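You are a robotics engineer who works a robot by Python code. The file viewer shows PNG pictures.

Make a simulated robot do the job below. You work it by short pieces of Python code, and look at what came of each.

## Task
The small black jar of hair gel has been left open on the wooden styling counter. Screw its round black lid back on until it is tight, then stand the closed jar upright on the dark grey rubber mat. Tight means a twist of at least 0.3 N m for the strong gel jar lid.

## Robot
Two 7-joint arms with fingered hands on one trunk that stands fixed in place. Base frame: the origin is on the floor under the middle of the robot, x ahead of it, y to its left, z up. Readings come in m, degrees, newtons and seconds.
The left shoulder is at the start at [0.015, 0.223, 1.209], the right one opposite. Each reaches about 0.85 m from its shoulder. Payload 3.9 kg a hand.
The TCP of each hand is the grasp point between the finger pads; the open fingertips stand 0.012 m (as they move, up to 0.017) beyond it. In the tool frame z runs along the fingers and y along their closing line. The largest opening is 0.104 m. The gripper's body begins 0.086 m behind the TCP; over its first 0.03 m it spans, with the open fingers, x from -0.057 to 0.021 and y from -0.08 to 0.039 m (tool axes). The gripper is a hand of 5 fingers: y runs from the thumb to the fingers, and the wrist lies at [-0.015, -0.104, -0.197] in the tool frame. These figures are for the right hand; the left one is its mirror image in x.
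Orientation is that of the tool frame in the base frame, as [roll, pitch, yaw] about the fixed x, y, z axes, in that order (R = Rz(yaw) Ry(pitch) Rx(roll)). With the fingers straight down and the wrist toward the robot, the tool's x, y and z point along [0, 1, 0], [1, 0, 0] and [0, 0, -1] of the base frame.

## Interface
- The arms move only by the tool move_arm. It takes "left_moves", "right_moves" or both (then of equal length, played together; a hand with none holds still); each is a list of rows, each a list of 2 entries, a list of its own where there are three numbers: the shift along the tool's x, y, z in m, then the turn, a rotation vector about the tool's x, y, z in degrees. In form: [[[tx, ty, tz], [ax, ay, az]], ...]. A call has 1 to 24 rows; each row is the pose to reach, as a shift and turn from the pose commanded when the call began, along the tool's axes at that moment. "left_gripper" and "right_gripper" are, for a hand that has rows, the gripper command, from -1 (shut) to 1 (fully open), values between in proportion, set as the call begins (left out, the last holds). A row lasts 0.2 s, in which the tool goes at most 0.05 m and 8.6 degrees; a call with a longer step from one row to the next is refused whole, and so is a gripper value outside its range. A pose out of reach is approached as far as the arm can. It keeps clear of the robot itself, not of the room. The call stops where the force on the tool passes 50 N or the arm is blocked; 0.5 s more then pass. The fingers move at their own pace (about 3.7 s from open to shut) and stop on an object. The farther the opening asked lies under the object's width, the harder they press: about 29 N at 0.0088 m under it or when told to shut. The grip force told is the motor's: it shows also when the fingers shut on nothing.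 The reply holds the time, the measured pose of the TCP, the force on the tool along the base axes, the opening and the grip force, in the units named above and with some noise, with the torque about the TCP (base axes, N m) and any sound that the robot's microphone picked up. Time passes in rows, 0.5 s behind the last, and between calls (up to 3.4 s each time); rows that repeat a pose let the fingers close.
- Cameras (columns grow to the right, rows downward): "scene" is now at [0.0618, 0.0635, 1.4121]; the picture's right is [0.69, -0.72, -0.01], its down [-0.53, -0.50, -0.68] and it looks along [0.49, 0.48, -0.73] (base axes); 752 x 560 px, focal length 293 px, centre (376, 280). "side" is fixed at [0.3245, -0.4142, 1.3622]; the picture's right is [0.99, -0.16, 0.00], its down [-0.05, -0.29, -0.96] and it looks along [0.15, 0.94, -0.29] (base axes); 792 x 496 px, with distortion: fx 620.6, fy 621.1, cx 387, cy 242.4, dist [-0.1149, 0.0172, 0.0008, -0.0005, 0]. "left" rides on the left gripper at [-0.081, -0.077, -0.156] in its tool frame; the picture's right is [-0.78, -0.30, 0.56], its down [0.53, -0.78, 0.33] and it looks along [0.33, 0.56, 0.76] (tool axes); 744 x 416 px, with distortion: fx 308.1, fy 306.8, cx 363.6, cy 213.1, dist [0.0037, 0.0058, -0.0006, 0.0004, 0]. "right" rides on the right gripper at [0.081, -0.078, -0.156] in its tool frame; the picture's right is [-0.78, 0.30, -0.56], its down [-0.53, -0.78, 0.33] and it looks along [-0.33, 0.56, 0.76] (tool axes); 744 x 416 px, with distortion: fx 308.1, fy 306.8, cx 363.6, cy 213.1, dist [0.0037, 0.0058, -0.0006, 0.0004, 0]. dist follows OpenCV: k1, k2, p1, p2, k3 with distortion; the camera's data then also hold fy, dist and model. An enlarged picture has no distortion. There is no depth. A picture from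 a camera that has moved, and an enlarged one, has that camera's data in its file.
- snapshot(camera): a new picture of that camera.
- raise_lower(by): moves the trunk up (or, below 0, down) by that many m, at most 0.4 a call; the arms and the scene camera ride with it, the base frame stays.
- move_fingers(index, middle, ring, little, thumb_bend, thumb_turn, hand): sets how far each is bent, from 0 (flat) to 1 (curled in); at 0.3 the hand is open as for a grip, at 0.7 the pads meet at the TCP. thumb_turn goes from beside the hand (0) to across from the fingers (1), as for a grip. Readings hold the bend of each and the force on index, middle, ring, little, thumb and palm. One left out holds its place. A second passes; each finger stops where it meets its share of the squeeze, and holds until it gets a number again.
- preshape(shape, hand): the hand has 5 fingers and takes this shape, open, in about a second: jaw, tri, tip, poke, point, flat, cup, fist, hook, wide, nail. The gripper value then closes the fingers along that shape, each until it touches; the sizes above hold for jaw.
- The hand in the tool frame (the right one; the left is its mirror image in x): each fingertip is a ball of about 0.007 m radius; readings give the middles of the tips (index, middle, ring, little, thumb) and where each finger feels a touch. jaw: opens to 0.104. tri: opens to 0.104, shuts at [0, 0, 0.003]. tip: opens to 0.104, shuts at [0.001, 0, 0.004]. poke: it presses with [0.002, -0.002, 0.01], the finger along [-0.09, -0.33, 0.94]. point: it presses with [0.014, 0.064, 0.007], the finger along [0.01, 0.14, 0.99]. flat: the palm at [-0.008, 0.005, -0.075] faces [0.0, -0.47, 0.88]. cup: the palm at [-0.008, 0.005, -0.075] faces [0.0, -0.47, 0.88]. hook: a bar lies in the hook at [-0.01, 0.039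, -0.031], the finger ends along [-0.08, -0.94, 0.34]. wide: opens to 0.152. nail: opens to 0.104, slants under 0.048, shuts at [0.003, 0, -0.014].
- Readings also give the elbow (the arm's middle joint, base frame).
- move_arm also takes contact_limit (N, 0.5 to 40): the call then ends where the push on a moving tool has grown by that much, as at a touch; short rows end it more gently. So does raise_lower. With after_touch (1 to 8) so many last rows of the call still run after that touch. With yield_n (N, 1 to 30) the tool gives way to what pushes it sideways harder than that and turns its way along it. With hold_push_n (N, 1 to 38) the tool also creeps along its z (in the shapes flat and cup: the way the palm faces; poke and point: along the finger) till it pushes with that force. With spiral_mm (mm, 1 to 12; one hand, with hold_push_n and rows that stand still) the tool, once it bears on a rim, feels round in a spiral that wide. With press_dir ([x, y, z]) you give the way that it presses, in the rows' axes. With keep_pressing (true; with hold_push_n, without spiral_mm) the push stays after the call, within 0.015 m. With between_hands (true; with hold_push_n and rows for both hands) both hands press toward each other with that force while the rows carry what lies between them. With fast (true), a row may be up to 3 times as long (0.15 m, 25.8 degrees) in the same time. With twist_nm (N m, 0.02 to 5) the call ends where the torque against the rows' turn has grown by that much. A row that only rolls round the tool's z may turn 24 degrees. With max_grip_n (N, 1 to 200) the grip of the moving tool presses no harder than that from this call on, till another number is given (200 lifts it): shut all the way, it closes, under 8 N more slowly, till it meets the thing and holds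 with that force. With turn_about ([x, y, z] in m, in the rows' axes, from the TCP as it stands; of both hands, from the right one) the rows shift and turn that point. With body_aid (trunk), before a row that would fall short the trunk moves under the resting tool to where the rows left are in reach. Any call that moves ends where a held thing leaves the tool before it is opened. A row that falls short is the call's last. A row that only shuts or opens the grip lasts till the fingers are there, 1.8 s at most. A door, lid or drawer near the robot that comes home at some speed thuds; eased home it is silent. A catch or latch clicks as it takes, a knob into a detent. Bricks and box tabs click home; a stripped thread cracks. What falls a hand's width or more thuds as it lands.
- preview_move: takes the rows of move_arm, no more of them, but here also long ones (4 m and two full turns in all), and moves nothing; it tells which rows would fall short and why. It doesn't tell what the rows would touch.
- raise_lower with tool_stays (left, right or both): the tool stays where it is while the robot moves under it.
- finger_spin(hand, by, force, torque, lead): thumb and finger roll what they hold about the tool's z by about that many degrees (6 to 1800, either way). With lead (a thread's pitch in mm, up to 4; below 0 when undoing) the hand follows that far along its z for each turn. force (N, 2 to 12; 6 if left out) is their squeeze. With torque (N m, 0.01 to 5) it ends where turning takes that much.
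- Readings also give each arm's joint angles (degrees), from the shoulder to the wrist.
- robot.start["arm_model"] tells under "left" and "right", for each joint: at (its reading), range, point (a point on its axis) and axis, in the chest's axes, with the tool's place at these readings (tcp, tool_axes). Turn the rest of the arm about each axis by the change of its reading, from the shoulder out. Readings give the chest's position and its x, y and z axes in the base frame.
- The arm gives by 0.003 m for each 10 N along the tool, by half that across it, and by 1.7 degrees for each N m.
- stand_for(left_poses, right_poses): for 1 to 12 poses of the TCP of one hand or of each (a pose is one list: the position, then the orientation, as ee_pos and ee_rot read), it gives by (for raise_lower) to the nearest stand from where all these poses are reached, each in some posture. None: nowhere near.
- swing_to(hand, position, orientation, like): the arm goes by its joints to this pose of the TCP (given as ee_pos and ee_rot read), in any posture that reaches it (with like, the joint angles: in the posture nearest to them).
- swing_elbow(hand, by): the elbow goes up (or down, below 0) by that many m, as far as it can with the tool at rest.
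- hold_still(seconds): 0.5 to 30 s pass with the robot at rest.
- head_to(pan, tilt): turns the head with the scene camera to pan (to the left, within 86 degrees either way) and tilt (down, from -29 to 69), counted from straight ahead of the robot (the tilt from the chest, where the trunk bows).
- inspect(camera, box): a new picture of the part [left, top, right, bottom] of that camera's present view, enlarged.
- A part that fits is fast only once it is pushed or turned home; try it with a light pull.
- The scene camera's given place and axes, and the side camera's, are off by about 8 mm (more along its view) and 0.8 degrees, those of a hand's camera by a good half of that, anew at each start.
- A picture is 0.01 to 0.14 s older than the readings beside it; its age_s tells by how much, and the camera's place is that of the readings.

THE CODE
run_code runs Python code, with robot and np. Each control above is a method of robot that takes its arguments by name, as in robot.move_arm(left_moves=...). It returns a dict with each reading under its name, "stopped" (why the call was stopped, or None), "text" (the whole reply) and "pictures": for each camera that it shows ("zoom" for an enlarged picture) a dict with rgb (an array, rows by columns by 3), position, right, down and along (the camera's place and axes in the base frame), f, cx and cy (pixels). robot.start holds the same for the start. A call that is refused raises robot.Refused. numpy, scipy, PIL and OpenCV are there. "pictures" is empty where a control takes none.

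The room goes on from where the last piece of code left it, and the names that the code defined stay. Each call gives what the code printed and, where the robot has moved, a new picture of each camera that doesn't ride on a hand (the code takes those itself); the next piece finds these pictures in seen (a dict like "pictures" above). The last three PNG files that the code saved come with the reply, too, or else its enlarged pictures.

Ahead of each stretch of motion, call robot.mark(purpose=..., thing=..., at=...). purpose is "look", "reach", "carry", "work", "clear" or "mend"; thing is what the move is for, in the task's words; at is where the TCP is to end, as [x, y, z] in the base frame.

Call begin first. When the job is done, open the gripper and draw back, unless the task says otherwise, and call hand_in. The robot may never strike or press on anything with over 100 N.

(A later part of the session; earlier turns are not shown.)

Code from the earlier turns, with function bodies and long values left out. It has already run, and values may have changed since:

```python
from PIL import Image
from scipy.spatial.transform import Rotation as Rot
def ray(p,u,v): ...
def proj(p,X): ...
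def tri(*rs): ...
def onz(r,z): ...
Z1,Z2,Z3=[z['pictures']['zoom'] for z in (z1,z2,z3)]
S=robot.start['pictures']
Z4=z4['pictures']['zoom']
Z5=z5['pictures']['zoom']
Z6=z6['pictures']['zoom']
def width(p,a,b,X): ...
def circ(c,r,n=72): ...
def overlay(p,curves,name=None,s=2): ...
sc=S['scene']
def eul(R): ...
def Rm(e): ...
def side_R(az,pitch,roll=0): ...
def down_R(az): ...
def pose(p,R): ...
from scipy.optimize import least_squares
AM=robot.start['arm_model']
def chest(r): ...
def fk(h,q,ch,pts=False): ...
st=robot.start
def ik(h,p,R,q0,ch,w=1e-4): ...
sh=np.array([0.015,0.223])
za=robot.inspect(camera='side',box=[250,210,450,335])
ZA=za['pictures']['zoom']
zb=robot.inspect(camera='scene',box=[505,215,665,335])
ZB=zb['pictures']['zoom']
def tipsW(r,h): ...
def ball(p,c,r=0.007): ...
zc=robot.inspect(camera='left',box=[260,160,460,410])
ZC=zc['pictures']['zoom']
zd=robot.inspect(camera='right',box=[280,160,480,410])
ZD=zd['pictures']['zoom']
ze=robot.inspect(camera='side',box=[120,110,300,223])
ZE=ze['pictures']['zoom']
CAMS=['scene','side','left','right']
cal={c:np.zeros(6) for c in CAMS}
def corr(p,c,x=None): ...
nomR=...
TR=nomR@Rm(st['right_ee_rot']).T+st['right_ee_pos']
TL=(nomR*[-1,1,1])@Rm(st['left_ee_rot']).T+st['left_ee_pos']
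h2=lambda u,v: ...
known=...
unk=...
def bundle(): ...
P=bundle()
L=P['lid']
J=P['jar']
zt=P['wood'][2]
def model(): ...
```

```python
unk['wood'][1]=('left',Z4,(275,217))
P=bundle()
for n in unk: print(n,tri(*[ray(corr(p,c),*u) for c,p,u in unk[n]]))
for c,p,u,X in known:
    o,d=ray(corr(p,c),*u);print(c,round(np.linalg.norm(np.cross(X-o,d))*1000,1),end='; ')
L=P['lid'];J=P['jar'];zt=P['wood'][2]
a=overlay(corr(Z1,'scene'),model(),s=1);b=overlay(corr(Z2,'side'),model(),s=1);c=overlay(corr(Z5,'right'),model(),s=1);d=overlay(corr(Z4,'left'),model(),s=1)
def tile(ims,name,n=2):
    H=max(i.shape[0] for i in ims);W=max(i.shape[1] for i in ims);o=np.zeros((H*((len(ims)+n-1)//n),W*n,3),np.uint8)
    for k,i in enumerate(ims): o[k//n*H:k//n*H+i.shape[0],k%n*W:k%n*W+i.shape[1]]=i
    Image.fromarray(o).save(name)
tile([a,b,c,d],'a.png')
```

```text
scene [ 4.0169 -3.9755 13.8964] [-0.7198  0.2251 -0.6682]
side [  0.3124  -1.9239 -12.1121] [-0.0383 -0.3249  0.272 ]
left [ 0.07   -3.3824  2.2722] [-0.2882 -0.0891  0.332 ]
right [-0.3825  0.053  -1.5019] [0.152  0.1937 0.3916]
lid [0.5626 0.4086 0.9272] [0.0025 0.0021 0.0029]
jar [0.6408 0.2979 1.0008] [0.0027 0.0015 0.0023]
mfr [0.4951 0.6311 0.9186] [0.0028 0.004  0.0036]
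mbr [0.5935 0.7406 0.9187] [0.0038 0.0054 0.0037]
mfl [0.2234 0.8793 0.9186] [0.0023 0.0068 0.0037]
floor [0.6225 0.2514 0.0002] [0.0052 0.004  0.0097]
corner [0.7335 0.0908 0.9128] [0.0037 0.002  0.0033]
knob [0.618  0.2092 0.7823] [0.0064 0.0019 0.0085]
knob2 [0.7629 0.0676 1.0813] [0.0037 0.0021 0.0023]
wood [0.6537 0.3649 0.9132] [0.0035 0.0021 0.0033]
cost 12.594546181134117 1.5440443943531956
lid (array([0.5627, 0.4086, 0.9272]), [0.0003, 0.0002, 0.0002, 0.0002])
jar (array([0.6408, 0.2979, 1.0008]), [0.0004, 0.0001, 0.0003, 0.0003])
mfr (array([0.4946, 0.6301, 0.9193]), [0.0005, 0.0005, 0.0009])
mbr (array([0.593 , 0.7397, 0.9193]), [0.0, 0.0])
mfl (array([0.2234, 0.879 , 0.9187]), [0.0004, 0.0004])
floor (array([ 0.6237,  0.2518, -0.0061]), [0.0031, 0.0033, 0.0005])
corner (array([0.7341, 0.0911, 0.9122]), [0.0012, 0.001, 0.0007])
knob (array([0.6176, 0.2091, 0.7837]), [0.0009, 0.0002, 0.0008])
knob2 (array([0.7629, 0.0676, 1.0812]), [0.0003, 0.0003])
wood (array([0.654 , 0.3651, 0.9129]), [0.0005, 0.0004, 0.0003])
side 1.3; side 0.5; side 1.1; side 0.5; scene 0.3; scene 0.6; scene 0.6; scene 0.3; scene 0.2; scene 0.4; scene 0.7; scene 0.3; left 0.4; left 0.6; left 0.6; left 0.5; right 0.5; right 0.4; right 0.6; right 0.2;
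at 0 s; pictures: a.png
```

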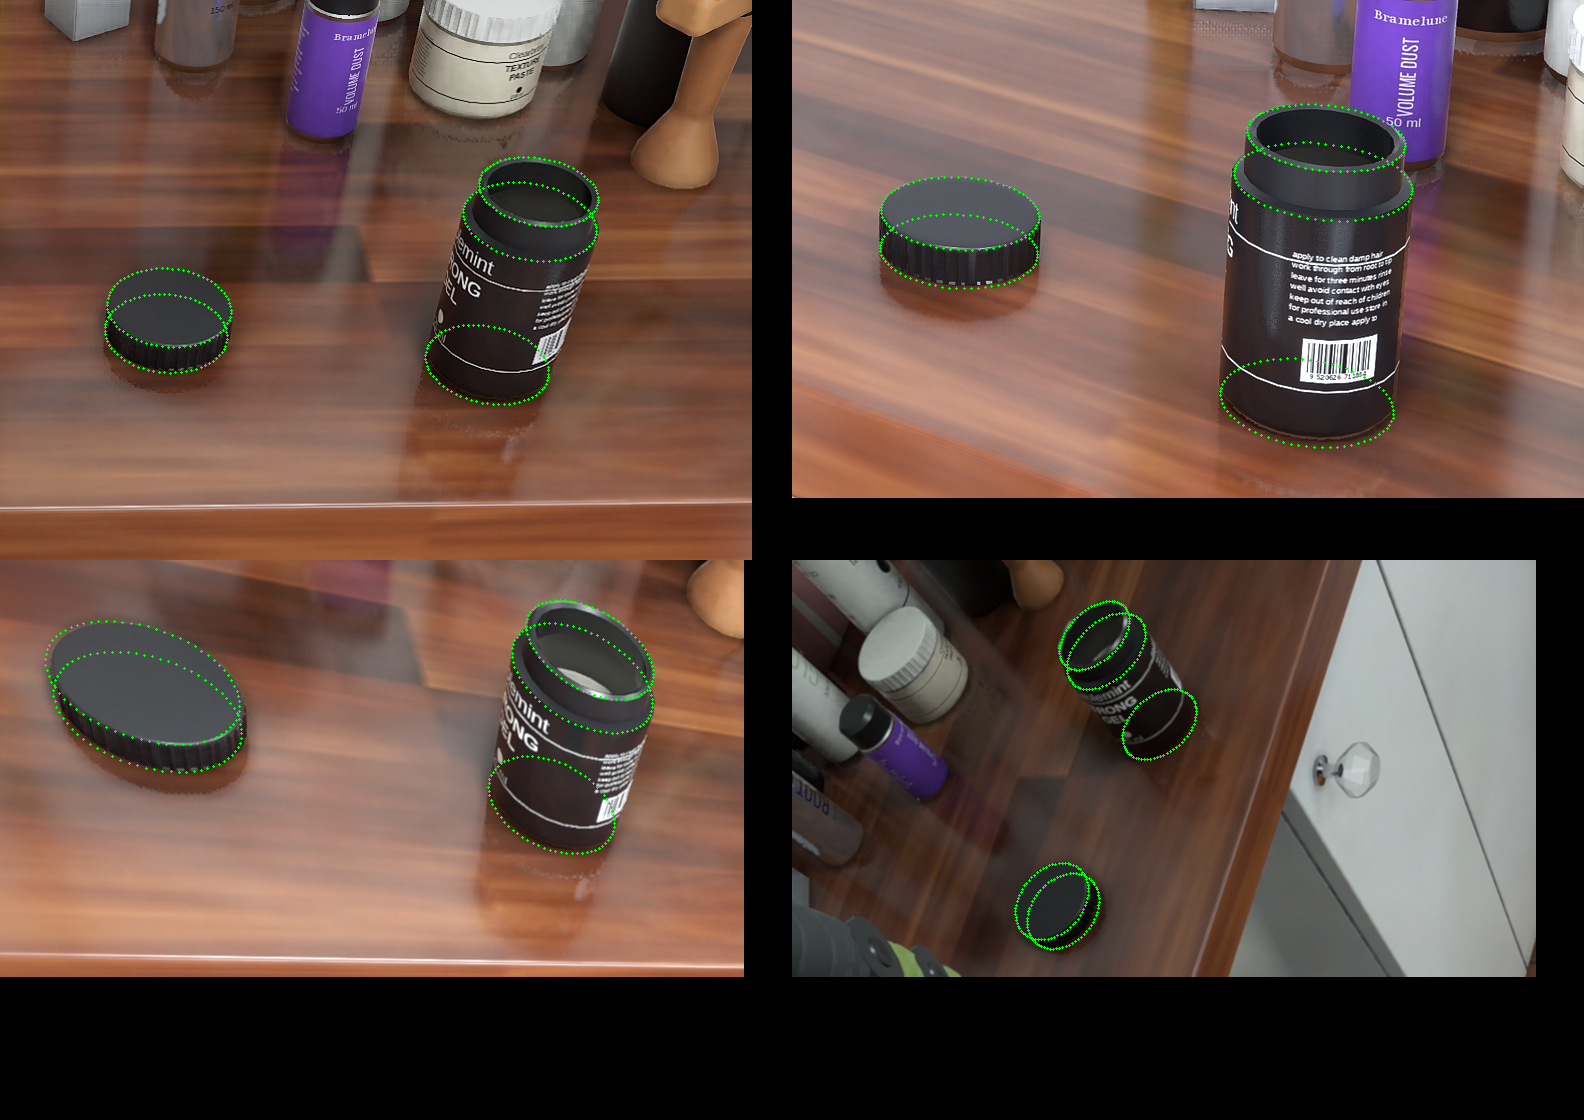

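```python
zt=0.914
for az,pit in [(50,15),(55,12),(55,15),(55,18),(60,12),(60,15),(60,18),(65,15),(70,15)]:
    rp=pose([J[0],J[1],0.964],side_R(az,pit))
    out=[robot.stand_for(right_poses=[rp])['text']]
    for la in (-80,-60,-40,60,80,100):
        out.append((la,robot.stand_for(left_poses=[pose([J[0],J[1],1.003],down_R(la))],right_poses=[rp])['text'][4:]))
    print(az,pit,out)
def rel(p0,R0,p,R): return [[float(v) for v in R0.T@(np.array(p)-p0)],[float(v) for v in Rot.from_matrix(R0.T@R).as_rotvec(degrees=True)]]
cmd={h:(np.array(st[h+'_ee_pos']),Rm(st[h+'_ee_rot'])) for h in ('left','right')}
print(robot.preview_move(right_moves=[rel(*cmd['right'],[J[0],J[1],0.964],side_R(60,15))])['text'])
print(robot.preview_move(left_moves=[rel(*cmd['left'],[L[0],L[1],0.926],down_R(60))]+[rel(*cmd['left'],[J[0],J[1],1.003],down_R(a)) for a in (60,30,0,-30,-60)])['text'])
```

```text
50 15 ['by: -0.2', (-80, 'None'), (-60, '-0.2'), (-40, '-0.2'), (60, '-0.2'), (80, '-0.2'), (100, 'None')]
55 12 ['by: -0.2', (-80, 'None'), (-60, '-0.2'), (-40, '-0.2'), (60, '-0.2'), (80, '-0.2'), (100, 'None')]
55 15 ['by: -0.2', (-80, 'None'), (-60, '-0.2'), (-40, '-0.2'), (60, '-0.2'), (80, '-0.2'), (100, 'None')]
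55 18 ['by: -0.2', (-80, 'None'), (-60, '-0.2'), (-40, '-0.2'), (60, '-0.2'), (80, '-0.2'), (100, 'None')]
60 12 ['by: -0.3', (-80, 'None'), (-60, '-0.2'), (-40, '-0.2'), (60, '-0.2'), (80, '-0.3'), (100, 'None')]
60 15 ['by: -0.3', (-80, 'None'), (-60, '-0.2'), (-40, '-0.2'), (60, '-0.2'), (80, '-0.2'), (100, 'None')]
60 18 ['by: -0.3', (-80, 'None'), (-60, '-0.2'), (-40, '-0.2'), (60, '-0.2'), (80, '-0.2'), (100, 'None')]
65 15 ['by: -0.3', (-80, 'None'), (-60, '-0.2'), (-40, '-0.2'), (60, '-0.2'), (80, '-0.2'), (100, 'None')]
70 15 ['by: -0.3', (-80, 'None'), (-60, '-0.2'), (-40, '-0.2'), (60, '-0.2'), (80, '-0.3'), (100, 'None')]
right hand would fall short: row 1 (row 1: joint 2, 5 at its end (1 is at the shoulder); short by 0.036 m and 7.0 degrees; the last pose is in reach with the trunk moved by -0.15 m; with body_aid the robot looks for a place from which the rows are in reach)
right fingertips at the last pose, as now bent (base frame): [[0.695, 0.271, 0.971], [0.694, 0.267, 0.954], [0.69, 0.26, 0.939], [0.678, 0.242, 0.929], [0.593, 0.327, 0.965]]
every row is in reach
left fingertips at the last pose, as now bent (base frame): [[0.665, 0.244, 1.001], [0.68, 0.252, 1.0], [0.695, 0.26, 1.004], [0.707, 0.27, 1.023], [0.611, 0.349, 1.002]]
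at 0 s; pictures: scene, side
```

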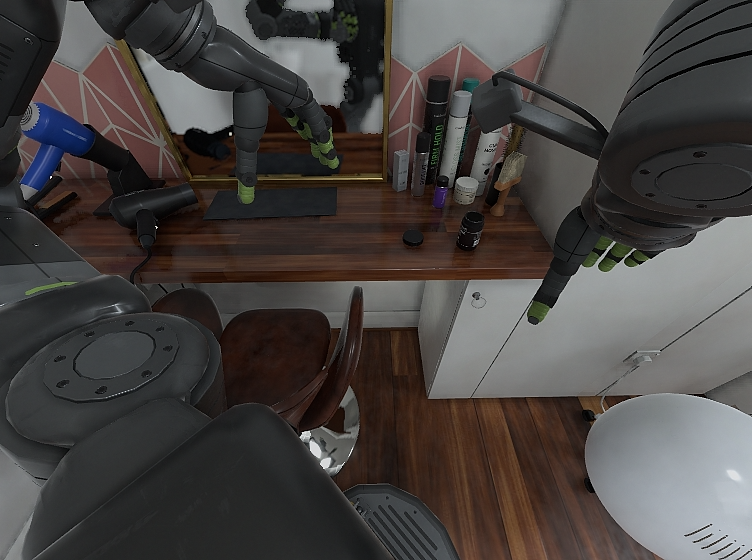

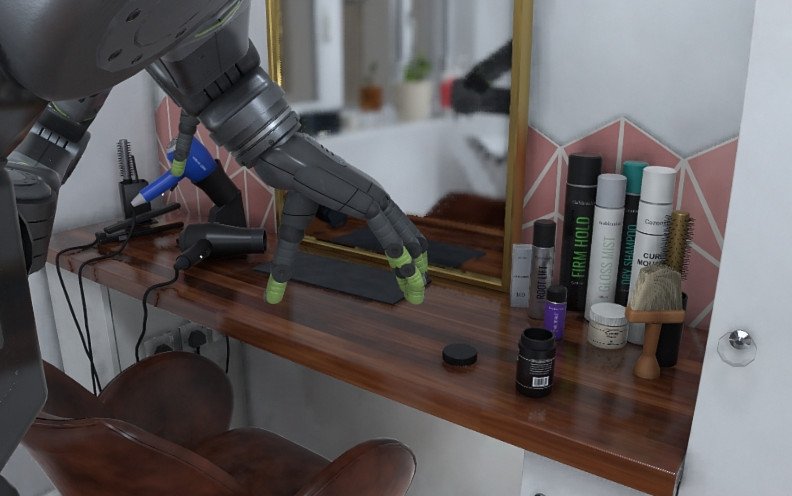

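```python
print('stool',tri(ray(corr(sc,'scene'),680,470),ray(corr(S['right'],'right'),395,290)))
def show(r,hs=('left','right')):
    print('t',r.get('clock'),'stopped:',r['stopped'])
    for h in hs:
        print(h,*[f"{k}={r.get(h+'_'+k)}" for k in ('ee_pos','ee_rot','contact_force','moment','finger_gap','grip_force','finger forces','joint angles','elbow')],sep='\n  ')
    print({k:v for k,v in r.items() if not k.startswith(('left_','right_')) and k not in ('text','pictures','stopped','clock')})
robot.mark(purpose='reach',thing='jar of hair gel and its lid',at=[0.36,0.074,0.972])
r=robot.raise_lower(by=-0.2);show(r)
```

```text
stool (array([ 0.6274, -0.3246,  0.6444]), [0.0021, 0.0021])
t 3.0 stopped: None
left
  ee_pos=[0.2374, 0.3661, 1.0327]
  ee_rot=[-179.8, -0.2, 90.0]
  contact_force=[0.6, 0.3, -0.3]
  moment=[0.01, 0.0, 0.01]
  finger_gap=0.1035
  grip_force=0.0
  finger forces=[0.1, 0.1, 0.1, 0.1, 0.0, 0.0]
  joint angles=[89.0, 123.0, -16.3, 132.5, 125.7, -90.2, 26.7]
  elbow=[-0.0835, 0.5014, 1.0567]
right
  ee_pos=[0.3613, 0.0733, 0.9732]
  ee_rot=[180.0, 0.2, 90.0]
  contact_force=[0.3, -0.8, 1.1]
  moment=[0.01, -0.01, -0.02]
  finger_gap=0.1034
  grip_force=0.1
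  finger forces=[0.1, 0.0, 0.1, 0.0, 0.0, 0.1]
  joint angles=[135.6, 4.3, -77.8, 114.4, -90.7, 103.3, -70.6]
  elbow=[0.3607, -0.2297, 1.1611]
{'trunk travel left (down, up)': [-0.123, 0.268], 'chest position': [0.0429, 0.0022, 0.9994], 'chest axes': [[0.9679, -0.0005, -0.2515], [0.0, 1.0, -0.002], [0.2515, 0.002, 0.9679]], 'head pan, tilt': [43.6, 46.1]}
at 3 s; pictures: scene, side
```

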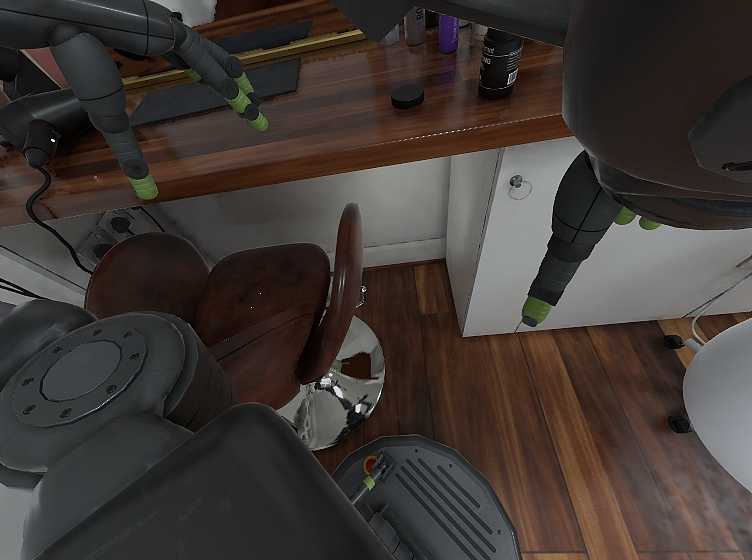

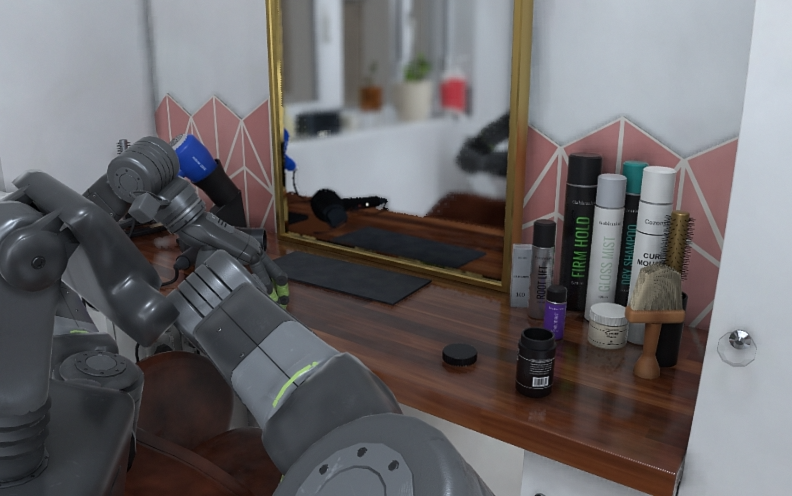

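```python
robot.mark(purpose='look',thing='jar of hair gel and its lid',at=[0.237,0.366,1.033])
r=robot.head_to(pan=40,tilt=14)
robot.mark(purpose='reach',thing='round black lid',at=[float(L[0]),float(L[1]),0.93])
r=robot.preshape(shape='tri',hand='left');show(r);print(r['left_fingertips'],r['left_bend'])
cmd={h:(np.array(r[h+'_ee_pos']),Rm(r[h+'_ee_rot'])) for h in ('left','right')}
for az,pit in [(55,12),(60,12),(65,12),(70,12)]:
    RR=side_R(az,pit);pr=np.array([J[0],J[1],0.965])
    lm=[rel(*cmd['left'],[L[0],L[1],0.98],down_R(60)),rel(*cmd['left'],[L[0],L[1],0.93],down_R(60)),rel(*cmd['left'],[L[0],L[1],1.03],down_R(70))]+[rel(*cmd['left'],[J[0],J[1],1.005],down_R(a)) for a in (90,70,50,30,10,-10,-30,-50,-70,-90)]
    rm=[rel(*cmd['right'],pr-0.07*RR[:,2],RR)]+[rel(*cmd['right'],pr,RR)]*(len(lm)-1)
    print(az,pit,robot.preview_move(left_moves=lm,right_moves=rm)['text'])
```

```text
t 5.3 stopped: None
left
  ee_pos=[0.2395, 0.3657, 1.0323]
  ee_rot=[-179.9, 0.0, 89.8]
  contact_force=[0.2, -0.6, -0.6]
  moment=[-0.01, 0.01, 0.0]
  finger_gap=0.1021
  grip_force=0.1
  finger forces=[0.0, 0.0, 0.1, 0.0, 0.0, 0.0]
  joint angles=[89.1, 122.9, -16.4, 132.5, 125.8, -90.0, 26.9]
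  elbow=[-0.0766, 0.5039, 1.0529]
right
  ee_pos=[0.3611, 0.0736, 0.9722]
  ee_rot=[-179.9, 0.2, 90.0]
  contact_force=[0.1, -0.2, -0.2]
  moment=[-0.02, -0.04, 0.0]
  finger_gap=0.1034
  grip_force=0.2
  finger forces=[0.0, 0.0, 0.1, 0.0, 0.0, 0.1]
  joint angles=[135.6, 4.3, -77.8, 114.3, -90.7, 103.3, -70.7]
  elbow=[0.3607, -0.2297, 1.1611]
{'trunk travel left (down, up)': [-0.123, 0.268], 'chest position': [0.0434, 0.0022, 0.9994], 'chest axes': [[0.9677, -0.0005, -0.2522], [0.0, 1.0, -0.002], [0.2522, 0.002, 0.9677]], 'head pan, tilt': [40.1, 14.0]}
[[-0.0097, 0.0574, 0.0027], [0.0086, 0.0599, 0.0045], [0.0242, -0.0061, -0.0521], [0.037, -0.0093, -0.0576], [-0.0001, -0.059, 0.0018]] [0.31, 0.3, 0.93, 0.93, 0.3, 0.97]
55 12 left hand would fall short: row 4, 5, 6, 13 (row 4: joint 2, 6 at its end (1 is at the shoulder); short by 0.055 m and 8.0 degrees; no clear posture reaches the last pose from here; it does with the tool turned by [21.0, -21.0, 0.0] degrees about the base axes; with body_aid the robot looks for a place from which the rows are in reach)
left fingertips at the last pose, as now bent (base frame): [[0.631, 0.24, 1.004], [0.649, 0.239, 1.003], [0.665, 0.305, 1.06], [0.677, 0.307, 1.064], [0.64, 0.357, 1.005]]
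right fingertips at the last pose, as now bent (base frame): [[0.691, 0.266, 0.972], [0.691, 0.264, 0.955], [0.686, 0.258, 0.94], [0.672, 0.241, 0.929], [0.594, 0.332, 0.967]]
60 12 left hand would fall short: row 4, 5, 6, 13 (row 4: joint 2, 6 at its end (1 is at the shoulder); short by 0.055 m and 8.0 degrees; no clear posture reaches the last pose from here; it does with the tool turned by [21.0, -21.0, 0.0] degrees about the base axes; with body_aid the robot looks for a place from which the rows are in reach)
left fingertips at the last pose, as now bent (base frame): [[0.631, 0.24, 1.004], [0.649, 0.239, 1.003], [0.665, 0.305, 1.06], [0.677, 0.307, 1.064], [0.64, 0.357, 1.005]]
right fingertips at the last pose, as now bent (base frame): [[0.694, 0.271, 0.972], [0.693, 0.268, 0.955], [0.69, 0.262, 0.94], [0.677, 0.244, 0.929], [0.591, 0.327, 0.967]]
65 12 left hand would fall short: row 4, 5, 6, 13 (row 4: joint 2, 6 at its end (1 is at the shoulder); short by 0.055 m and 8.0 degrees; no clear posture reaches the last pose from here; it does with the tool turned by [21.0, -21.0, 0.0] degrees about the base axes; with body_aid the robot looks for a place from which the rows are in reach)
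left fingertips at the last pose, as now bent (base frame): [[0.631, 0.24, 1.004], [0.649, 0.239, 1.003], [0.665, 0.305, 1.06], [0.677, 0.307, 1.064], [0.64, 0.357, 1.005]]
right fingertips at the last pose, as now bent (base frame): [[0.696, 0.275, 0.972], [0.696, 0.273, 0.955], [0.692, 0.266, 0.94], [0.682, 0.247, 0.929], [0.589, 0.323, 0.967]]
70 12 left hand would fall short: row 4, 5, 6, 13 (row 4: joint 2, 6 at its end (1 is at the shoulder); short by 0.055 m and 8.0 degrees; no clear posture reaches the last pose from here; it does with the tool turned by [21.0, -21.0, 0.0] degrees about the base axes; with body_aid the robot looks for a place from which the rows are in reach)
left fingertips at the last pose, as now bent (base frame): [[0.631, 0.24, 1.004], [0.649, 0.239, 1.003], [0.665, 0.305, 1.06], [0.677, 0.307, 1.064], [0.64, 0.357, 1.005]]
right fingertips at the last pose, as now bent (base frame): [[0.697, 0.28, 0.972], [0.697, 0.277, 0.956], [0.695, 0.271, 0.94], [0.686, 0.251, 0.929], [0.587, 0.318, 0.967]]
at 5 s; pictures: scene, side
```

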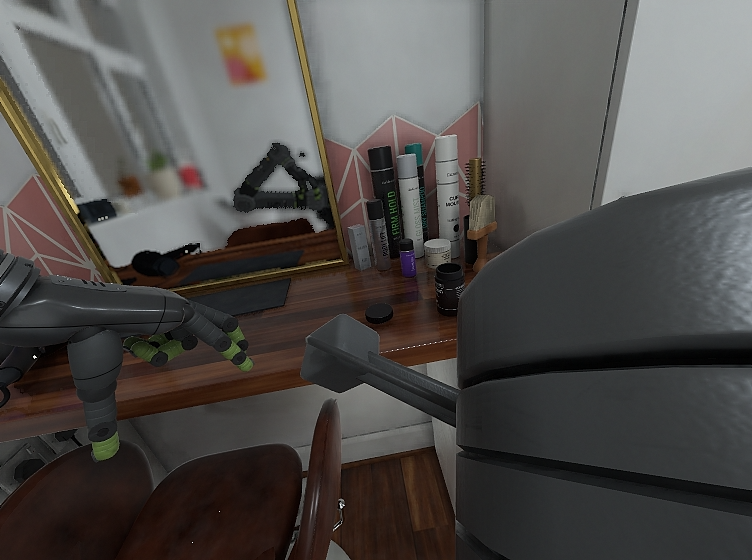

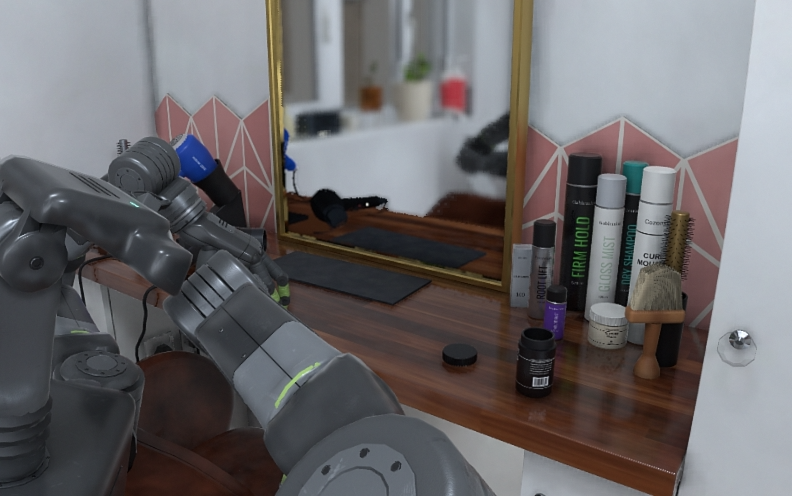

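```python
ch=chest(r);rng=np.random.default_rng(0)
lo,hi=np.array(AM['left']['range']).T
for a in (90,70,50,30,0,-30,-60,-75):
    sols=[]
    for k in range(14):
        q0=np.array(r['left_joint angles']) if k==0 else rng.uniform(lo,hi)
        q,e,ea=ik('left',np.array([J[0],J[1],1.005]),down_R(a),q0,ch)
        if e<.001 and ea<.3:
            sols.append((np.round(q).astype(int).tolist(),fk('left',q,ch,True)[2][3].round(2).tolist()))
    print(a,*sorted(sols,key=lambda s:s[1][2])[::2],sep='\n   ')
for a0 in (0,20,30,40,50,60,70):
    lm=[rel(*cmd['left'],[L[0],L[1],0.98],down_R(a0)),rel(*cmd['left'],[L[0],L[1],0.93],down_R(a0)),rel(*cmd['left'],[L[0],L[1],1.03],down_R(a0)),rel(*cmd['left'],[J[0],J[1],1.03],down_R(a0))]+[rel(*cmd['left'],[J[0],J[1],1.005],down_R(a)) for a in range(a0,-90,-10)]
    print(a0,len(lm),robot.preview_move(left_moves=lm)['text'].split('\n')[0])
```

```text
90
   ([105, -17, 32, 52, 96, 114, -129], [0.4, 0.14, 1.01])
   ([136, 20, -113, 52, -96, 114, -72], [0.36, 0.32, 1.14])
   ([136, 20, -113, 52, -96, 114, -72], [0.36, 0.32, 1.14])
   ([146, -18, 144, 52, 2, 82, -102], [0.33, 0.13, 1.18])
70
   ([103, -22, 36, 66, 97, 104, -152], [0.39, 0.11, 0.99])
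50
   ([94, -11, 16, 75, 127, 114, -166], [0.4, 0.17, 0.95])
   ([-63, 145, 109, 75, 53, -114, 74], [0.35, 0.39, 1.06])
   ([117, 35, -71, 75, 53, -114, 74], [0.35, 0.39, 1.06])
   ([124, 36, -83, 75, 62, -109, 78], [0.34, 0.4, 1.09])
   ([-38, 146, 66, 75, 83, -93, 83], [0.31, 0.39, 1.16])
   ([-38, 146, 66, 75, -97, 93, -97], [0.31, 0.39, 1.16])
   ([-38, 146, 66, 75, 83, -93, 83], [0.31, 0.39, 1.16])
30
   ([101, -22, 40, 80, 118, 101, 167], [0.39, 0.11, 0.98])
   ([137, 42, -103, 80, 78, -88, 65], [0.3, 0.43, 1.12])
   ([146, 39, -117, 80, -94, 81, -114], [0.29, 0.42, 1.16])
   ([-25, 146, 46, 80, 98, -71, 65], [0.27, 0.39, 1.2])
   ([-25, 146, 46, 80, 98, -71, 65], [0.27, 0.39, 1.2])
   ([158, -22, 140, 80, -141, -45, -2], [0.28, 0.11, 1.23])
0
   ([94, 28, -21, 80, 38, -112, 14], [0.37, 0.37, 0.95])
   ([93, 26, -17, 80, 34, -114, 12], [0.38, 0.36, 0.95])
   ([98, -11, 33, 80, -34, -114, -33], [0.41, 0.17, 0.97])
   ([109, -22, 56, 80, -56, -102, -45], [0.39, 0.12, 1.02])
   ([111, 45, -59, 80, 67, -94, 28], [0.33, 0.44, 1.03])
   ([-18, 146, 31, 80, 122, -50, 25], [0.25, 0.4, 1.21])
   ([-18, 146, 31, 80, -58, 50, -155], [0.25, 0.4, 1.22])
-30
   ([96, 29, -17, 70, 53, -110, -14], [0.37, 0.37, 0.96])
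   ([94, 24, -8, 70, 44, -114, -17], [0.38, 0.35, 0.96])
   ([139, 48, -108, 70, -66, 68, 171], [0.28, 0.45, 1.12])
   ([-27, 139, 43, 70, 136, -58, -17], [0.26, 0.43, 1.17])
   ([-20, 146, 27, 70, 154, -52, -27], [0.26, 0.4, 1.21])
-60
   ([104, 29, -25, 51, 71, -110, -43], [0.37, 0.38, 1.0])
   ([125, 41, -85, 51, 118, -88, -45], [0.33, 0.42, 1.08])
   ([-50, 139, 83, 51, 127, -84, -47], [0.32, 0.42, 1.1])
   ([126, -7, 87, 51, 115, 113, 88], [0.39, 0.2, 1.11])
   ([-33, 146, 39, 51, -18, 75, 120], [0.3, 0.4, 1.16])
   ([-33, 146, 39, 51, -18, 75, 120], [0.3, 0.4, 1.16])
-75
   ([110, 26, -29, 35, -105, 114, 119], [0.38, 0.36, 1.04])
   ([115, 31, -53, 35, 96, -107, -61], [0.36, 0.38, 1.05])
   ([123, 34, -81, 35, 119, -100, -63], [0.35, 0.39, 1.08])
   ([125, 34, -86, 35, -57, 98, 116], [0.35, 0.39, 1.09])
   ([140, 7, 140, 36, 65, 101, 82], [0.36, 0.27, 1.16])
0 13 every row is in reach
20 15 every row is in reach
30 16 left hand would fall short: row 16 (row 16: joint 2 at its end (1 is at the shoulder); short by 0.001 m and 3.0 degrees; another posture of the arm reaches the last pose; with body_aid the robot looks for a place from which the rows are in reach)
40 17 left hand would fall short: row 17 (row 17: joint 2 at its end (1 is at the shoulder); short by 0.002 m and 3.0 degrees; another posture of the arm reaches the last pose; with body_aid the robot looks for a place from which the rows are in reach)
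50 18 left hand would fall short: row 18 (row 18: joint 2 at its end (1 is at the shoulder); short by 0.001 m and 3.0 degrees; another posture of the arm reaches the last pose; with body_aid the robot looks for a place from which the rows are in reach)
60 19 left hand would fall short: row 4, 19 (row 4: joint 2 at its end (1 is at the shoulder); short by 0.014 m and 0.0 degrees; another posture of the arm reaches the last pose; with body_aid the robot looks for a place from which the rows are in reach)
70 20 left hand would fall short: row 4, 5, 6, 20 (row 4: joint 2, 6 at its end (1 is at the shoulder); short by 0.032 m and 0.0 degrees; another posture of the arm reaches the last pose; with body_aid the robot looks for a place from which the rows are in reach)
at 5 s; pictures: scene, side
```

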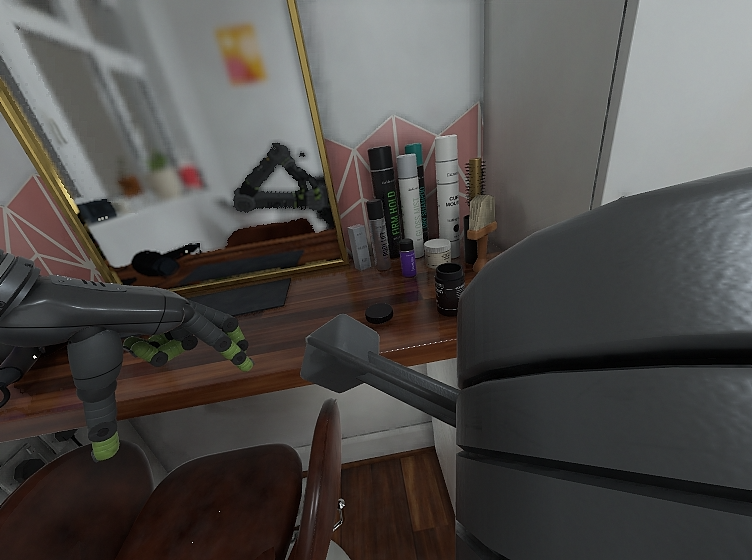

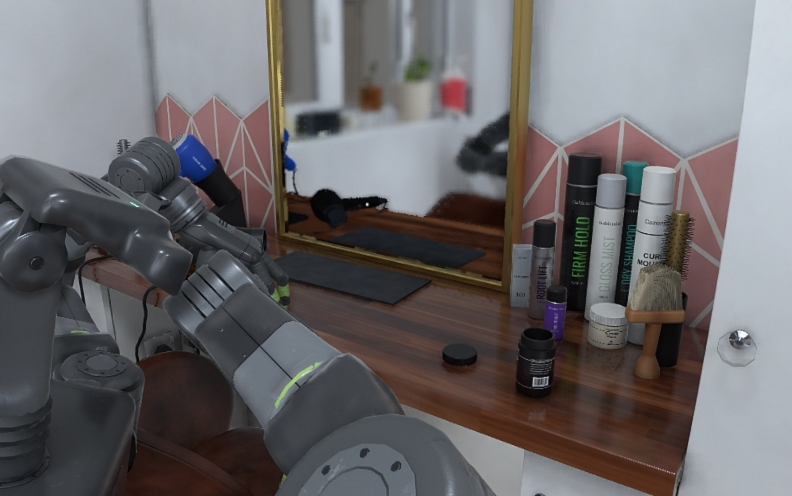

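```python
def ease(n):
    t=np.arange(1,n+1)/n; return 0.4*t+0.6*(3*t**2-2*t**3)
def bez(pts,s):
    pts=[np.array(p,float) for p in pts]
    while len(pts)>1: pts=[a*(1-s)+b*s for a,b in zip(pts,pts[1:])]
    return pts[0]
def path(h,p,R,n,via=(),lin=False):
    p0,R0=cmd[h];rv=Rot.from_matrix(R0.T@R).as_rotvec()
    return [(bez([p0,*via,p],s),R0@Rot.from_rotvec(rv*s).as_matrix()) for s in (np.arange(1,n+1)/n if lin else ease(n))]
def rows(h,ps): return [rel(*cmd[h],p,R) for p,R in ps]
def go(left=None,right=None,**kw):
    a={h+'_moves':rows(h,ps) for h,ps in (('left',left),('right',right)) if ps}
    r=robot.move_arm(**a,**kw)
    for h,ps in (('left',left),('right',right)):
        if ps:
            if r['stopped'] is None and 'hold_push_n' not in kw and 'yield_n' not in kw: cmd[h]=ps[-1]
            else: cmd[h]=(np.array(r[h+'_ee_pos']),Rm(r[h+'_ee_rot']))
    return r
def pv(left=None,right=None):
    print(robot.preview_move(**{h+'_moves':rows(h,ps) for h,ps in (('left',left),('right',right)) if ps})['text'])
gv=lambda gap:float(2*gap/0.104-1)
robot.mark(purpose='reach',thing='jar of hair gel (right hand) and its lid (left hand)',at=[float(J[0]),float(J[1]),0.963])
r=robot.preshape(shape='tri',hand='right')
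cmd={'left':(np.array(r['left_ee_pos']),down_R(0)),'right':(np.array(r['right_ee_pos']),down_R(0))}
RR=side_R(62,13);fR=np.array([np.cos(np.radians(62)),np.sin(np.radians(62)),0])
pl=path('left',[L[0],L[1],0.965],down_R(50),16,via=[[0.52,0.41,1.04]])
pr=path('right',np.array([J[0],J[1],0.970])-0.06*fR,RR,16,via=[np.array([J[0],J[1],0.99])-0.19*fR])
pv(pl,pr)
r=go(pl,pr,left_gripper=gv(0.078),right_gripper=gv(0.085));show(r)
print(r['left_fingertips'],r['right_fingertips'],cmd['left'][0],eul(cmd['left'][1]),cmd['right'][0],eul(RR),r['pictures'].keys())
```

```text
every row is in reach
left fingertips at the last pose, as now bent (base frame): [[0.606, 0.446, 0.963], [0.592, 0.458, 0.962], [0.538, 0.418, 1.021], [0.528, 0.424, 1.027], [0.523, 0.362, 0.964]]
right fingertips at the last pose, as now bent (base frame): [[0.667, 0.22, 0.979], [0.666, 0.217, 0.961], [0.581, 0.197, 0.958], [0.575, 0.191, 0.948], [0.562, 0.273, 0.97]]
t 10.7 stopped: None
left
  ee_pos=[0.5609, 0.407, 0.9658]
  ee_rot=[179.9, 0.1, 139.9]
  contact_force=[-0.9, -0.5, -0.5]
  moment=[0.03, 0.01, -0.01]
  finger_gap=0.0799
  grip_force=0.1
  finger forces=[0.0, 0.1, 0.0, 0.1, 0.0, 0.0]
  joint angles=[-10.3, 135.6, 27.5, 96.7, 92.4, -73.4, 83.0]
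  elbow=[0.199, 0.4466, 1.2]
right
  ee_pos=[0.6132, 0.2439, 0.9713]
  ee_rot=[179.3, -76.9, 62.6]
  contact_force=[-0.2, 0.3, -0.3]
  moment=[-0.01, 0.02, 0.0]
  finger_gap=0.0847
  grip_force=0.0
  finger forces=[0.0, 0.1, 0.1, 0.1, 0.0, 0.0]
  joint angles=[111.8, -3.6, -95.4, 87.0, -163.8, 65.3, -6.7]
  elbow=[0.4079, -0.1844, 1.0285]
{"left joints allow a turn about the tool's z of": [150.0, -70.0], "right joints allow a turn about the tool's z of": [270.0, -10.0], 'trunk travel left (down, up)': [-0.123, 0.268], 'chest position': [0.0462, 0.0022, 0.9983], 'chest axes': [[0.9669, -0.0005, -0.2551], [0.0, 1.0, -0.0021], [0.2551, 0.002, 0.9669]], 'head pan, tilt': [40.1, 14.0]}
[[-0.0096, 0.0462, 0.0042], [0.0083, 0.0461, 0.0043], [0.0252, -0.0076, -0.0549], [0.0361, -0.008, -0.0624], [-0.0001, -0.0469, 0.0039]] [[0.0093, 0.0489, 0.0044], [-0.0091, 0.0504, 0.0034], [-0.0255, -0.0063, -0.0544], [-0.0369, -0.0075, -0.0624], [0.0, -0.0497, 0.0031]] [0.5626 0.4086 0.965 ] [180.   0. 140.] [0.6126 0.2449 0.97  ] [-180.  -77.   62.] dict_keys([])
at 11 s; pictures: scene, side
```

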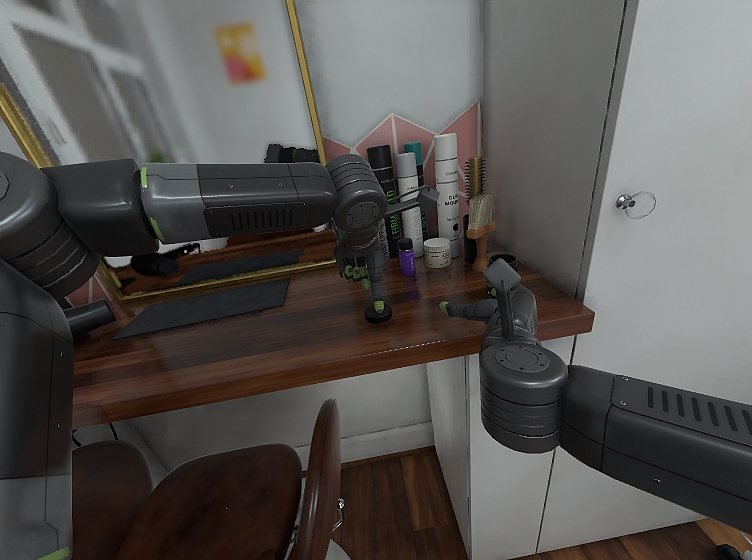

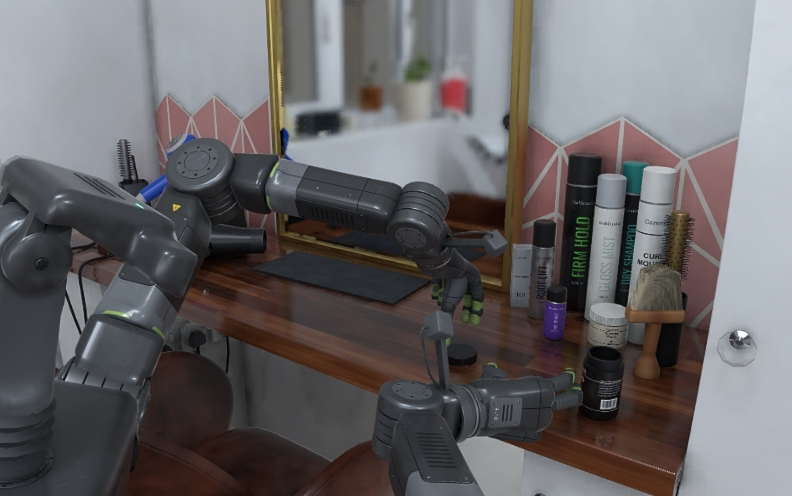

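```python
print(r['text'])
def zoom(c,box): return robot.inspect(camera=c,box=[int(b) for b in box])['pictures']['zoom']
def snap(c): return robot.snapshot(camera=c)['pictures'][c]
Y1=zoom('side',[500,325,660,435]);Y2=zoom('scene',[425,230,550,325]);Y3=snap('right');Y4=snap('left')
r1=r
tile([Y1['rgb'],Y2['rgb']],'a.png')
overlay(corr(Y3,'right'),model(),'b.png');overlay(corr(Y4,'left'),model(),'c.png');
```

```text
clock: 10.7
left_ee_pos: [0.5609, 0.407, 0.9658]
left_ee_rot: [179.9, 0.1, 139.9]
left_contact_force: [-0.9, -0.5, -0.5]
left_moment: [0.03, 0.01, -0.01]
left_finger_gap: 0.0799
left_grip_force: 0.1
left_shape: tri
left_bend: [0.4, 0.4, 0.95, 0.96, 0.39, 0.99]
left_finger forces: [0.0, 0.1, 0.0, 0.1, 0.0, 0.0]
left_fingertips: [[-0.0096, 0.0462, 0.0042], [0.0083, 0.0461, 0.0043], [0.0252, -0.0076, -0.0549], [0.0361, -0.008, -0.0624], [-0.0001, -0.0469, 0.0039]]
left_joint angles: [-10.3, 135.6, 27.5, 96.7, 92.4, -73.4, 83.0]
left_elbow: [0.199, 0.4466, 1.2]
right_ee_pos: [0.6132, 0.2439, 0.9713]
right_ee_rot: [179.3, -76.9, 62.6]
right_contact_force: [-0.2, 0.3, -0.3]
right_moment: [-0.01, 0.02, 0.0]
right_finger_gap: 0.0847
right_grip_force: 0.0
right_shape: tri
right_bend: [0.38, 0.37, 0.95, 0.96, 0.37, 0.98]
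right_finger forces: [0.0, 0.1, 0.1, 0.1, 0.0, 0.0]
right_fingertips: [[0.0093, 0.0489, 0.0044], [-0.0091, 0.0504, 0.0034], [-0.0255, -0.0063, -0.0544], [-0.0369, -0.0075, -0.0624], [0.0, -0.0497, 0.0031]]
right_joint angles: [111.8, -3.6, -95.4, 87.0, -163.8, 65.3, -6.7]
right_elbow: [0.4079, -0.1844, 1.0285]
left joints allow a turn about the tool's z of: [150.0, -70.0]
right joints allow a turn about the tool's z of: [270.0, -10.0]
trunk travel left (down, up): [-0.123, 0.268]
chest position: [0.0462, 0.0022, 0.9983]
chest axes: [[0.9669, -0.0005, -0.2551], [0.0, 1.0, -0.0021], [0.2551, 0.002, 0.9669]]
head pan, tilt: [40.1, 14.0]
at 11 s; pictures: a.png, b.png, c.png
```

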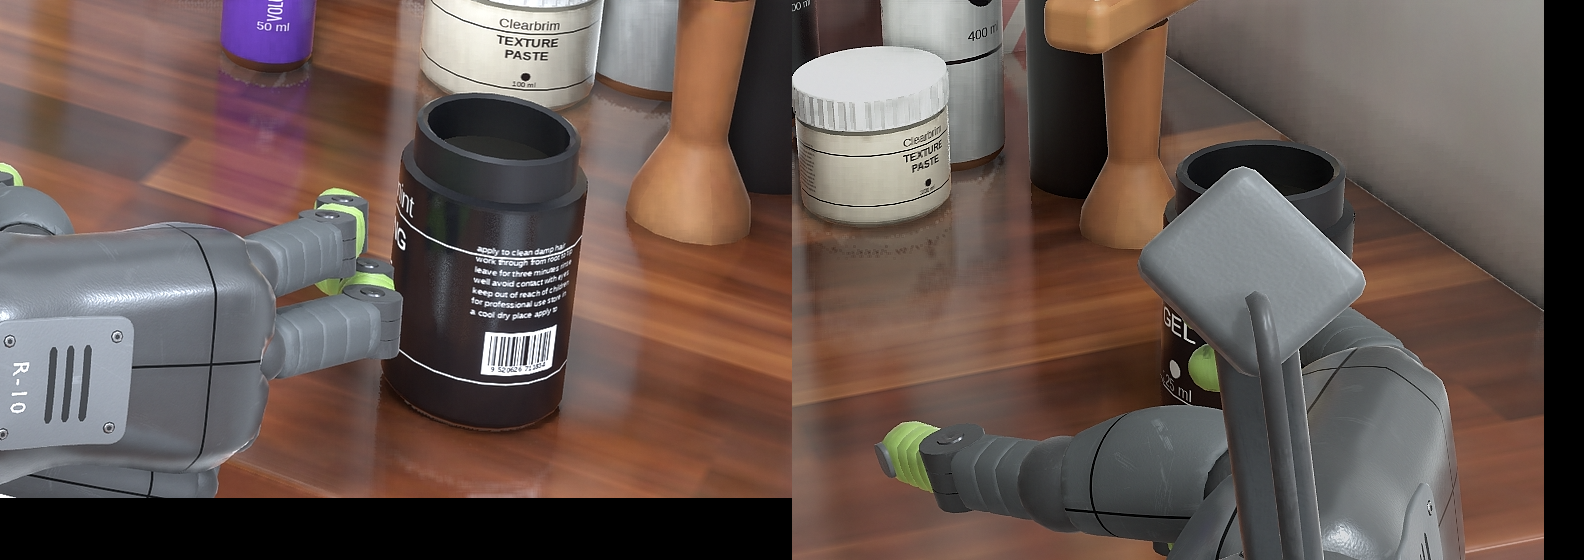

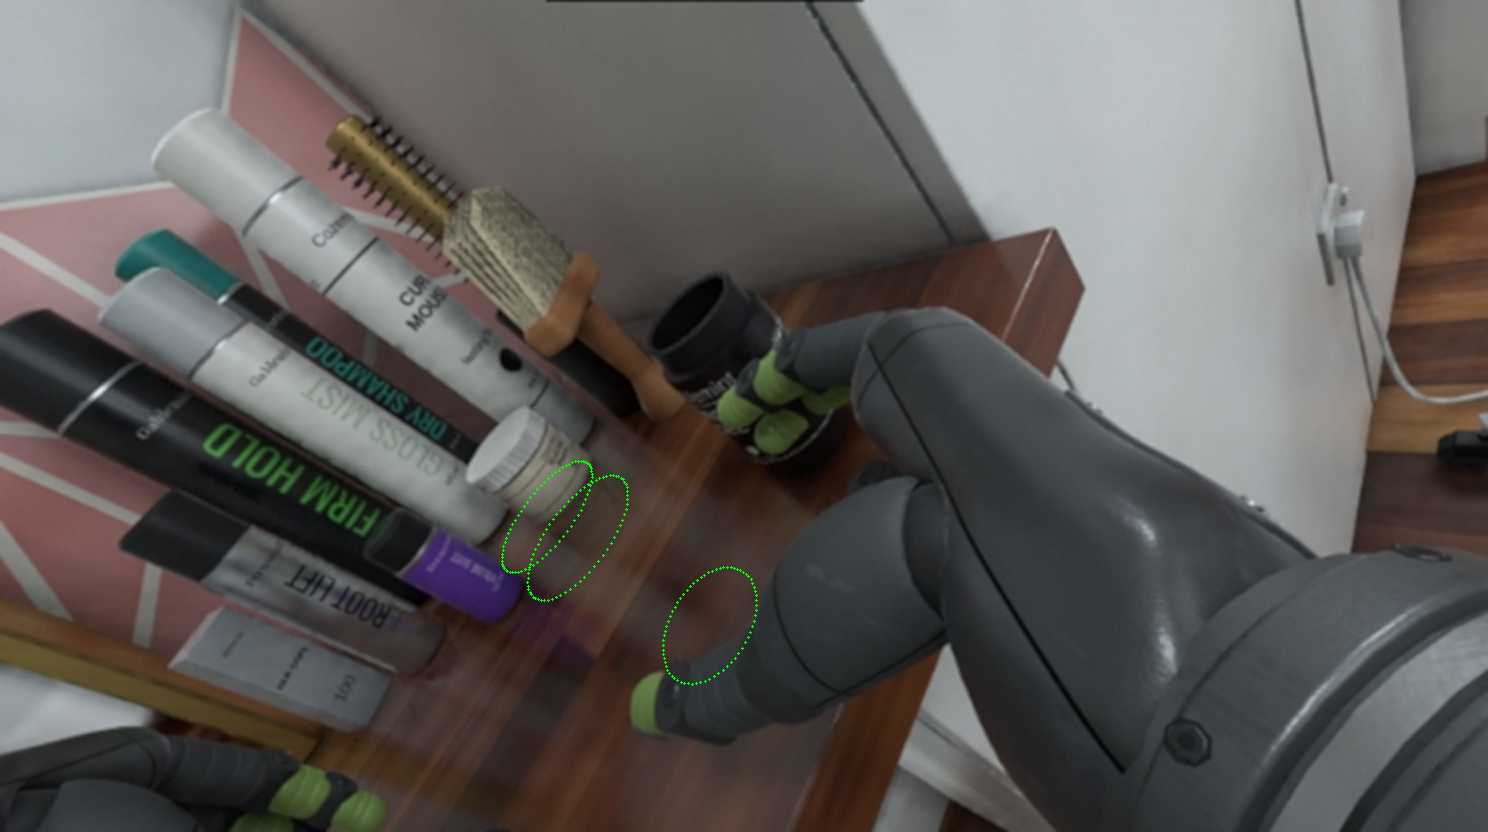

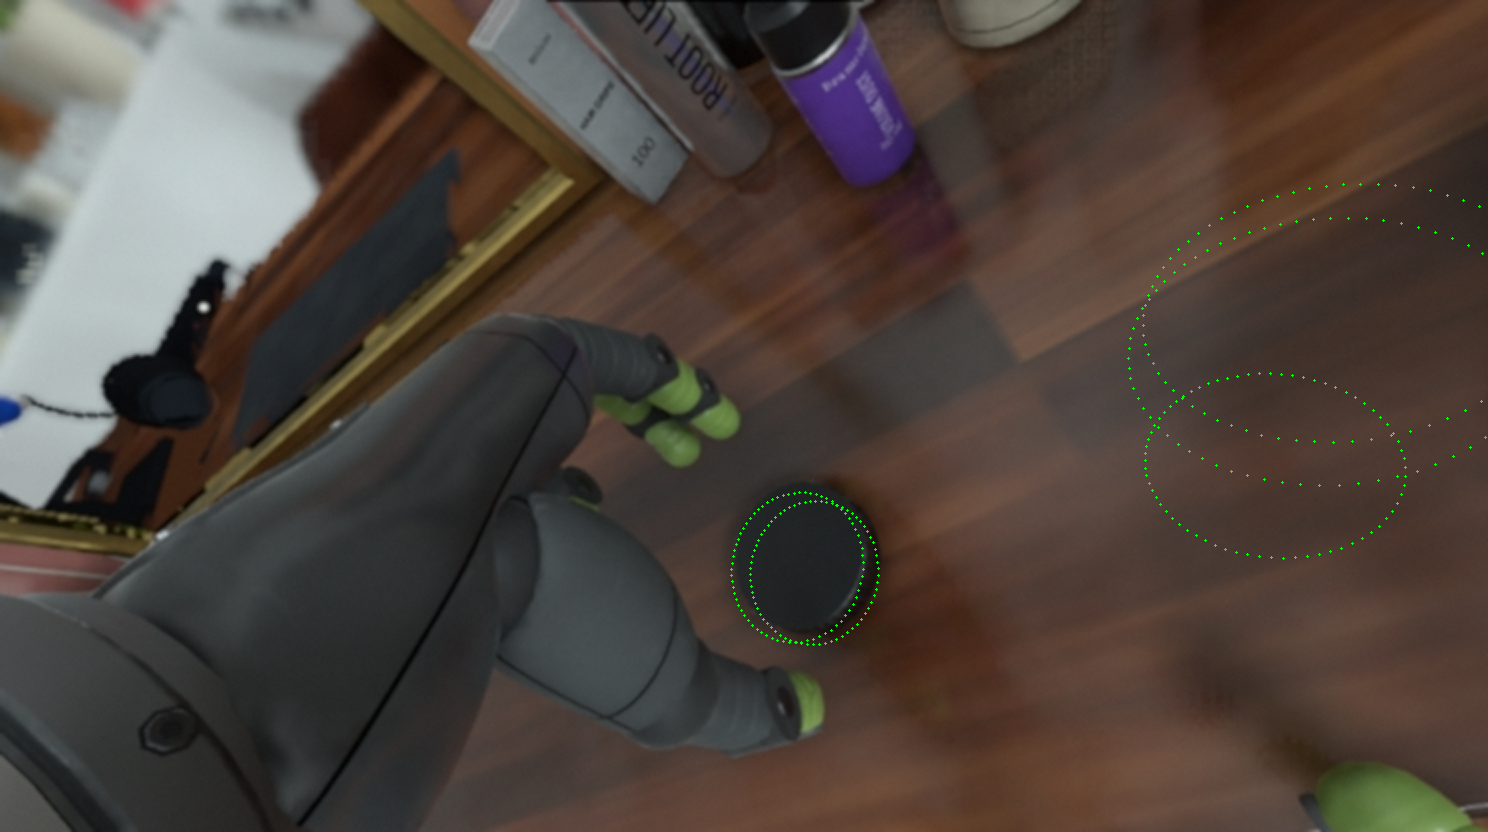

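```python
Y5=zoom('right',[270,120,490,243]);Y6=zoom('left',[290,170,530,385]);Y7=zoom('side',[410,280,540,385])
J2,e=tri(ray(corr(Y1,'side'),497,130),ray(corr(Y2,'scene'),1261-792,172),ray(corr(Y3,'right'),344,156));print(J2,e)
J=J2
overlay(corr(Y5,'right'),model()+[ball(corr(Y5,'right'),c) for c in tipsW(r1,'right')],'a.png');overlay(corr(Y6,'left'),model()+[ball(corr(Y6,'left'),c) for c in tipsW(r1,'left')],'b.png')
overlay(corr(Y7,'side'),model()+[ball(corr(Y7,'side'),c) for c in np.vstack([tipsW(r1,'left'),tipsW(r1,'right')])],'c.png');
for p,h in ((Y5,'right'),(Y6,'left'),(Y3,'right'),(Y4,'left')):
    print(p['position'],Rm(r1[h+'_ee_rot']).T@(p['position']-r1[h+'_ee_pos']))
for p,h in ((Z5,'right'),(Z4,'left')):
    print(p['position'],Rm(st[h+'_ee_rot']).T@(p['position']-st[h+'_ee_pos']))
```

```text
[0.7033 0.2272 1.0008] [0.0003, 0.0012, 0.0014]
[0.4818 0.1637 1.0847] [ 0.0806 -0.0779 -0.1549]
[0.5732 0.2955 1.1229] [-0.0815 -0.0771 -0.1571]
[0.4818 0.1637 1.0847] [ 0.0806 -0.0779 -0.1549]
[0.5732 0.2955 1.1229] [-0.0815 -0.0771 -0.1571]
[0.2828 0.1544 1.3286] [ 0.0807 -0.0777 -0.1563]
[0.1591 0.2857 1.3885] [-0.0799 -0.0784 -0.1567]
at 11 s; pictures: a.png, b.png, c.png
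```

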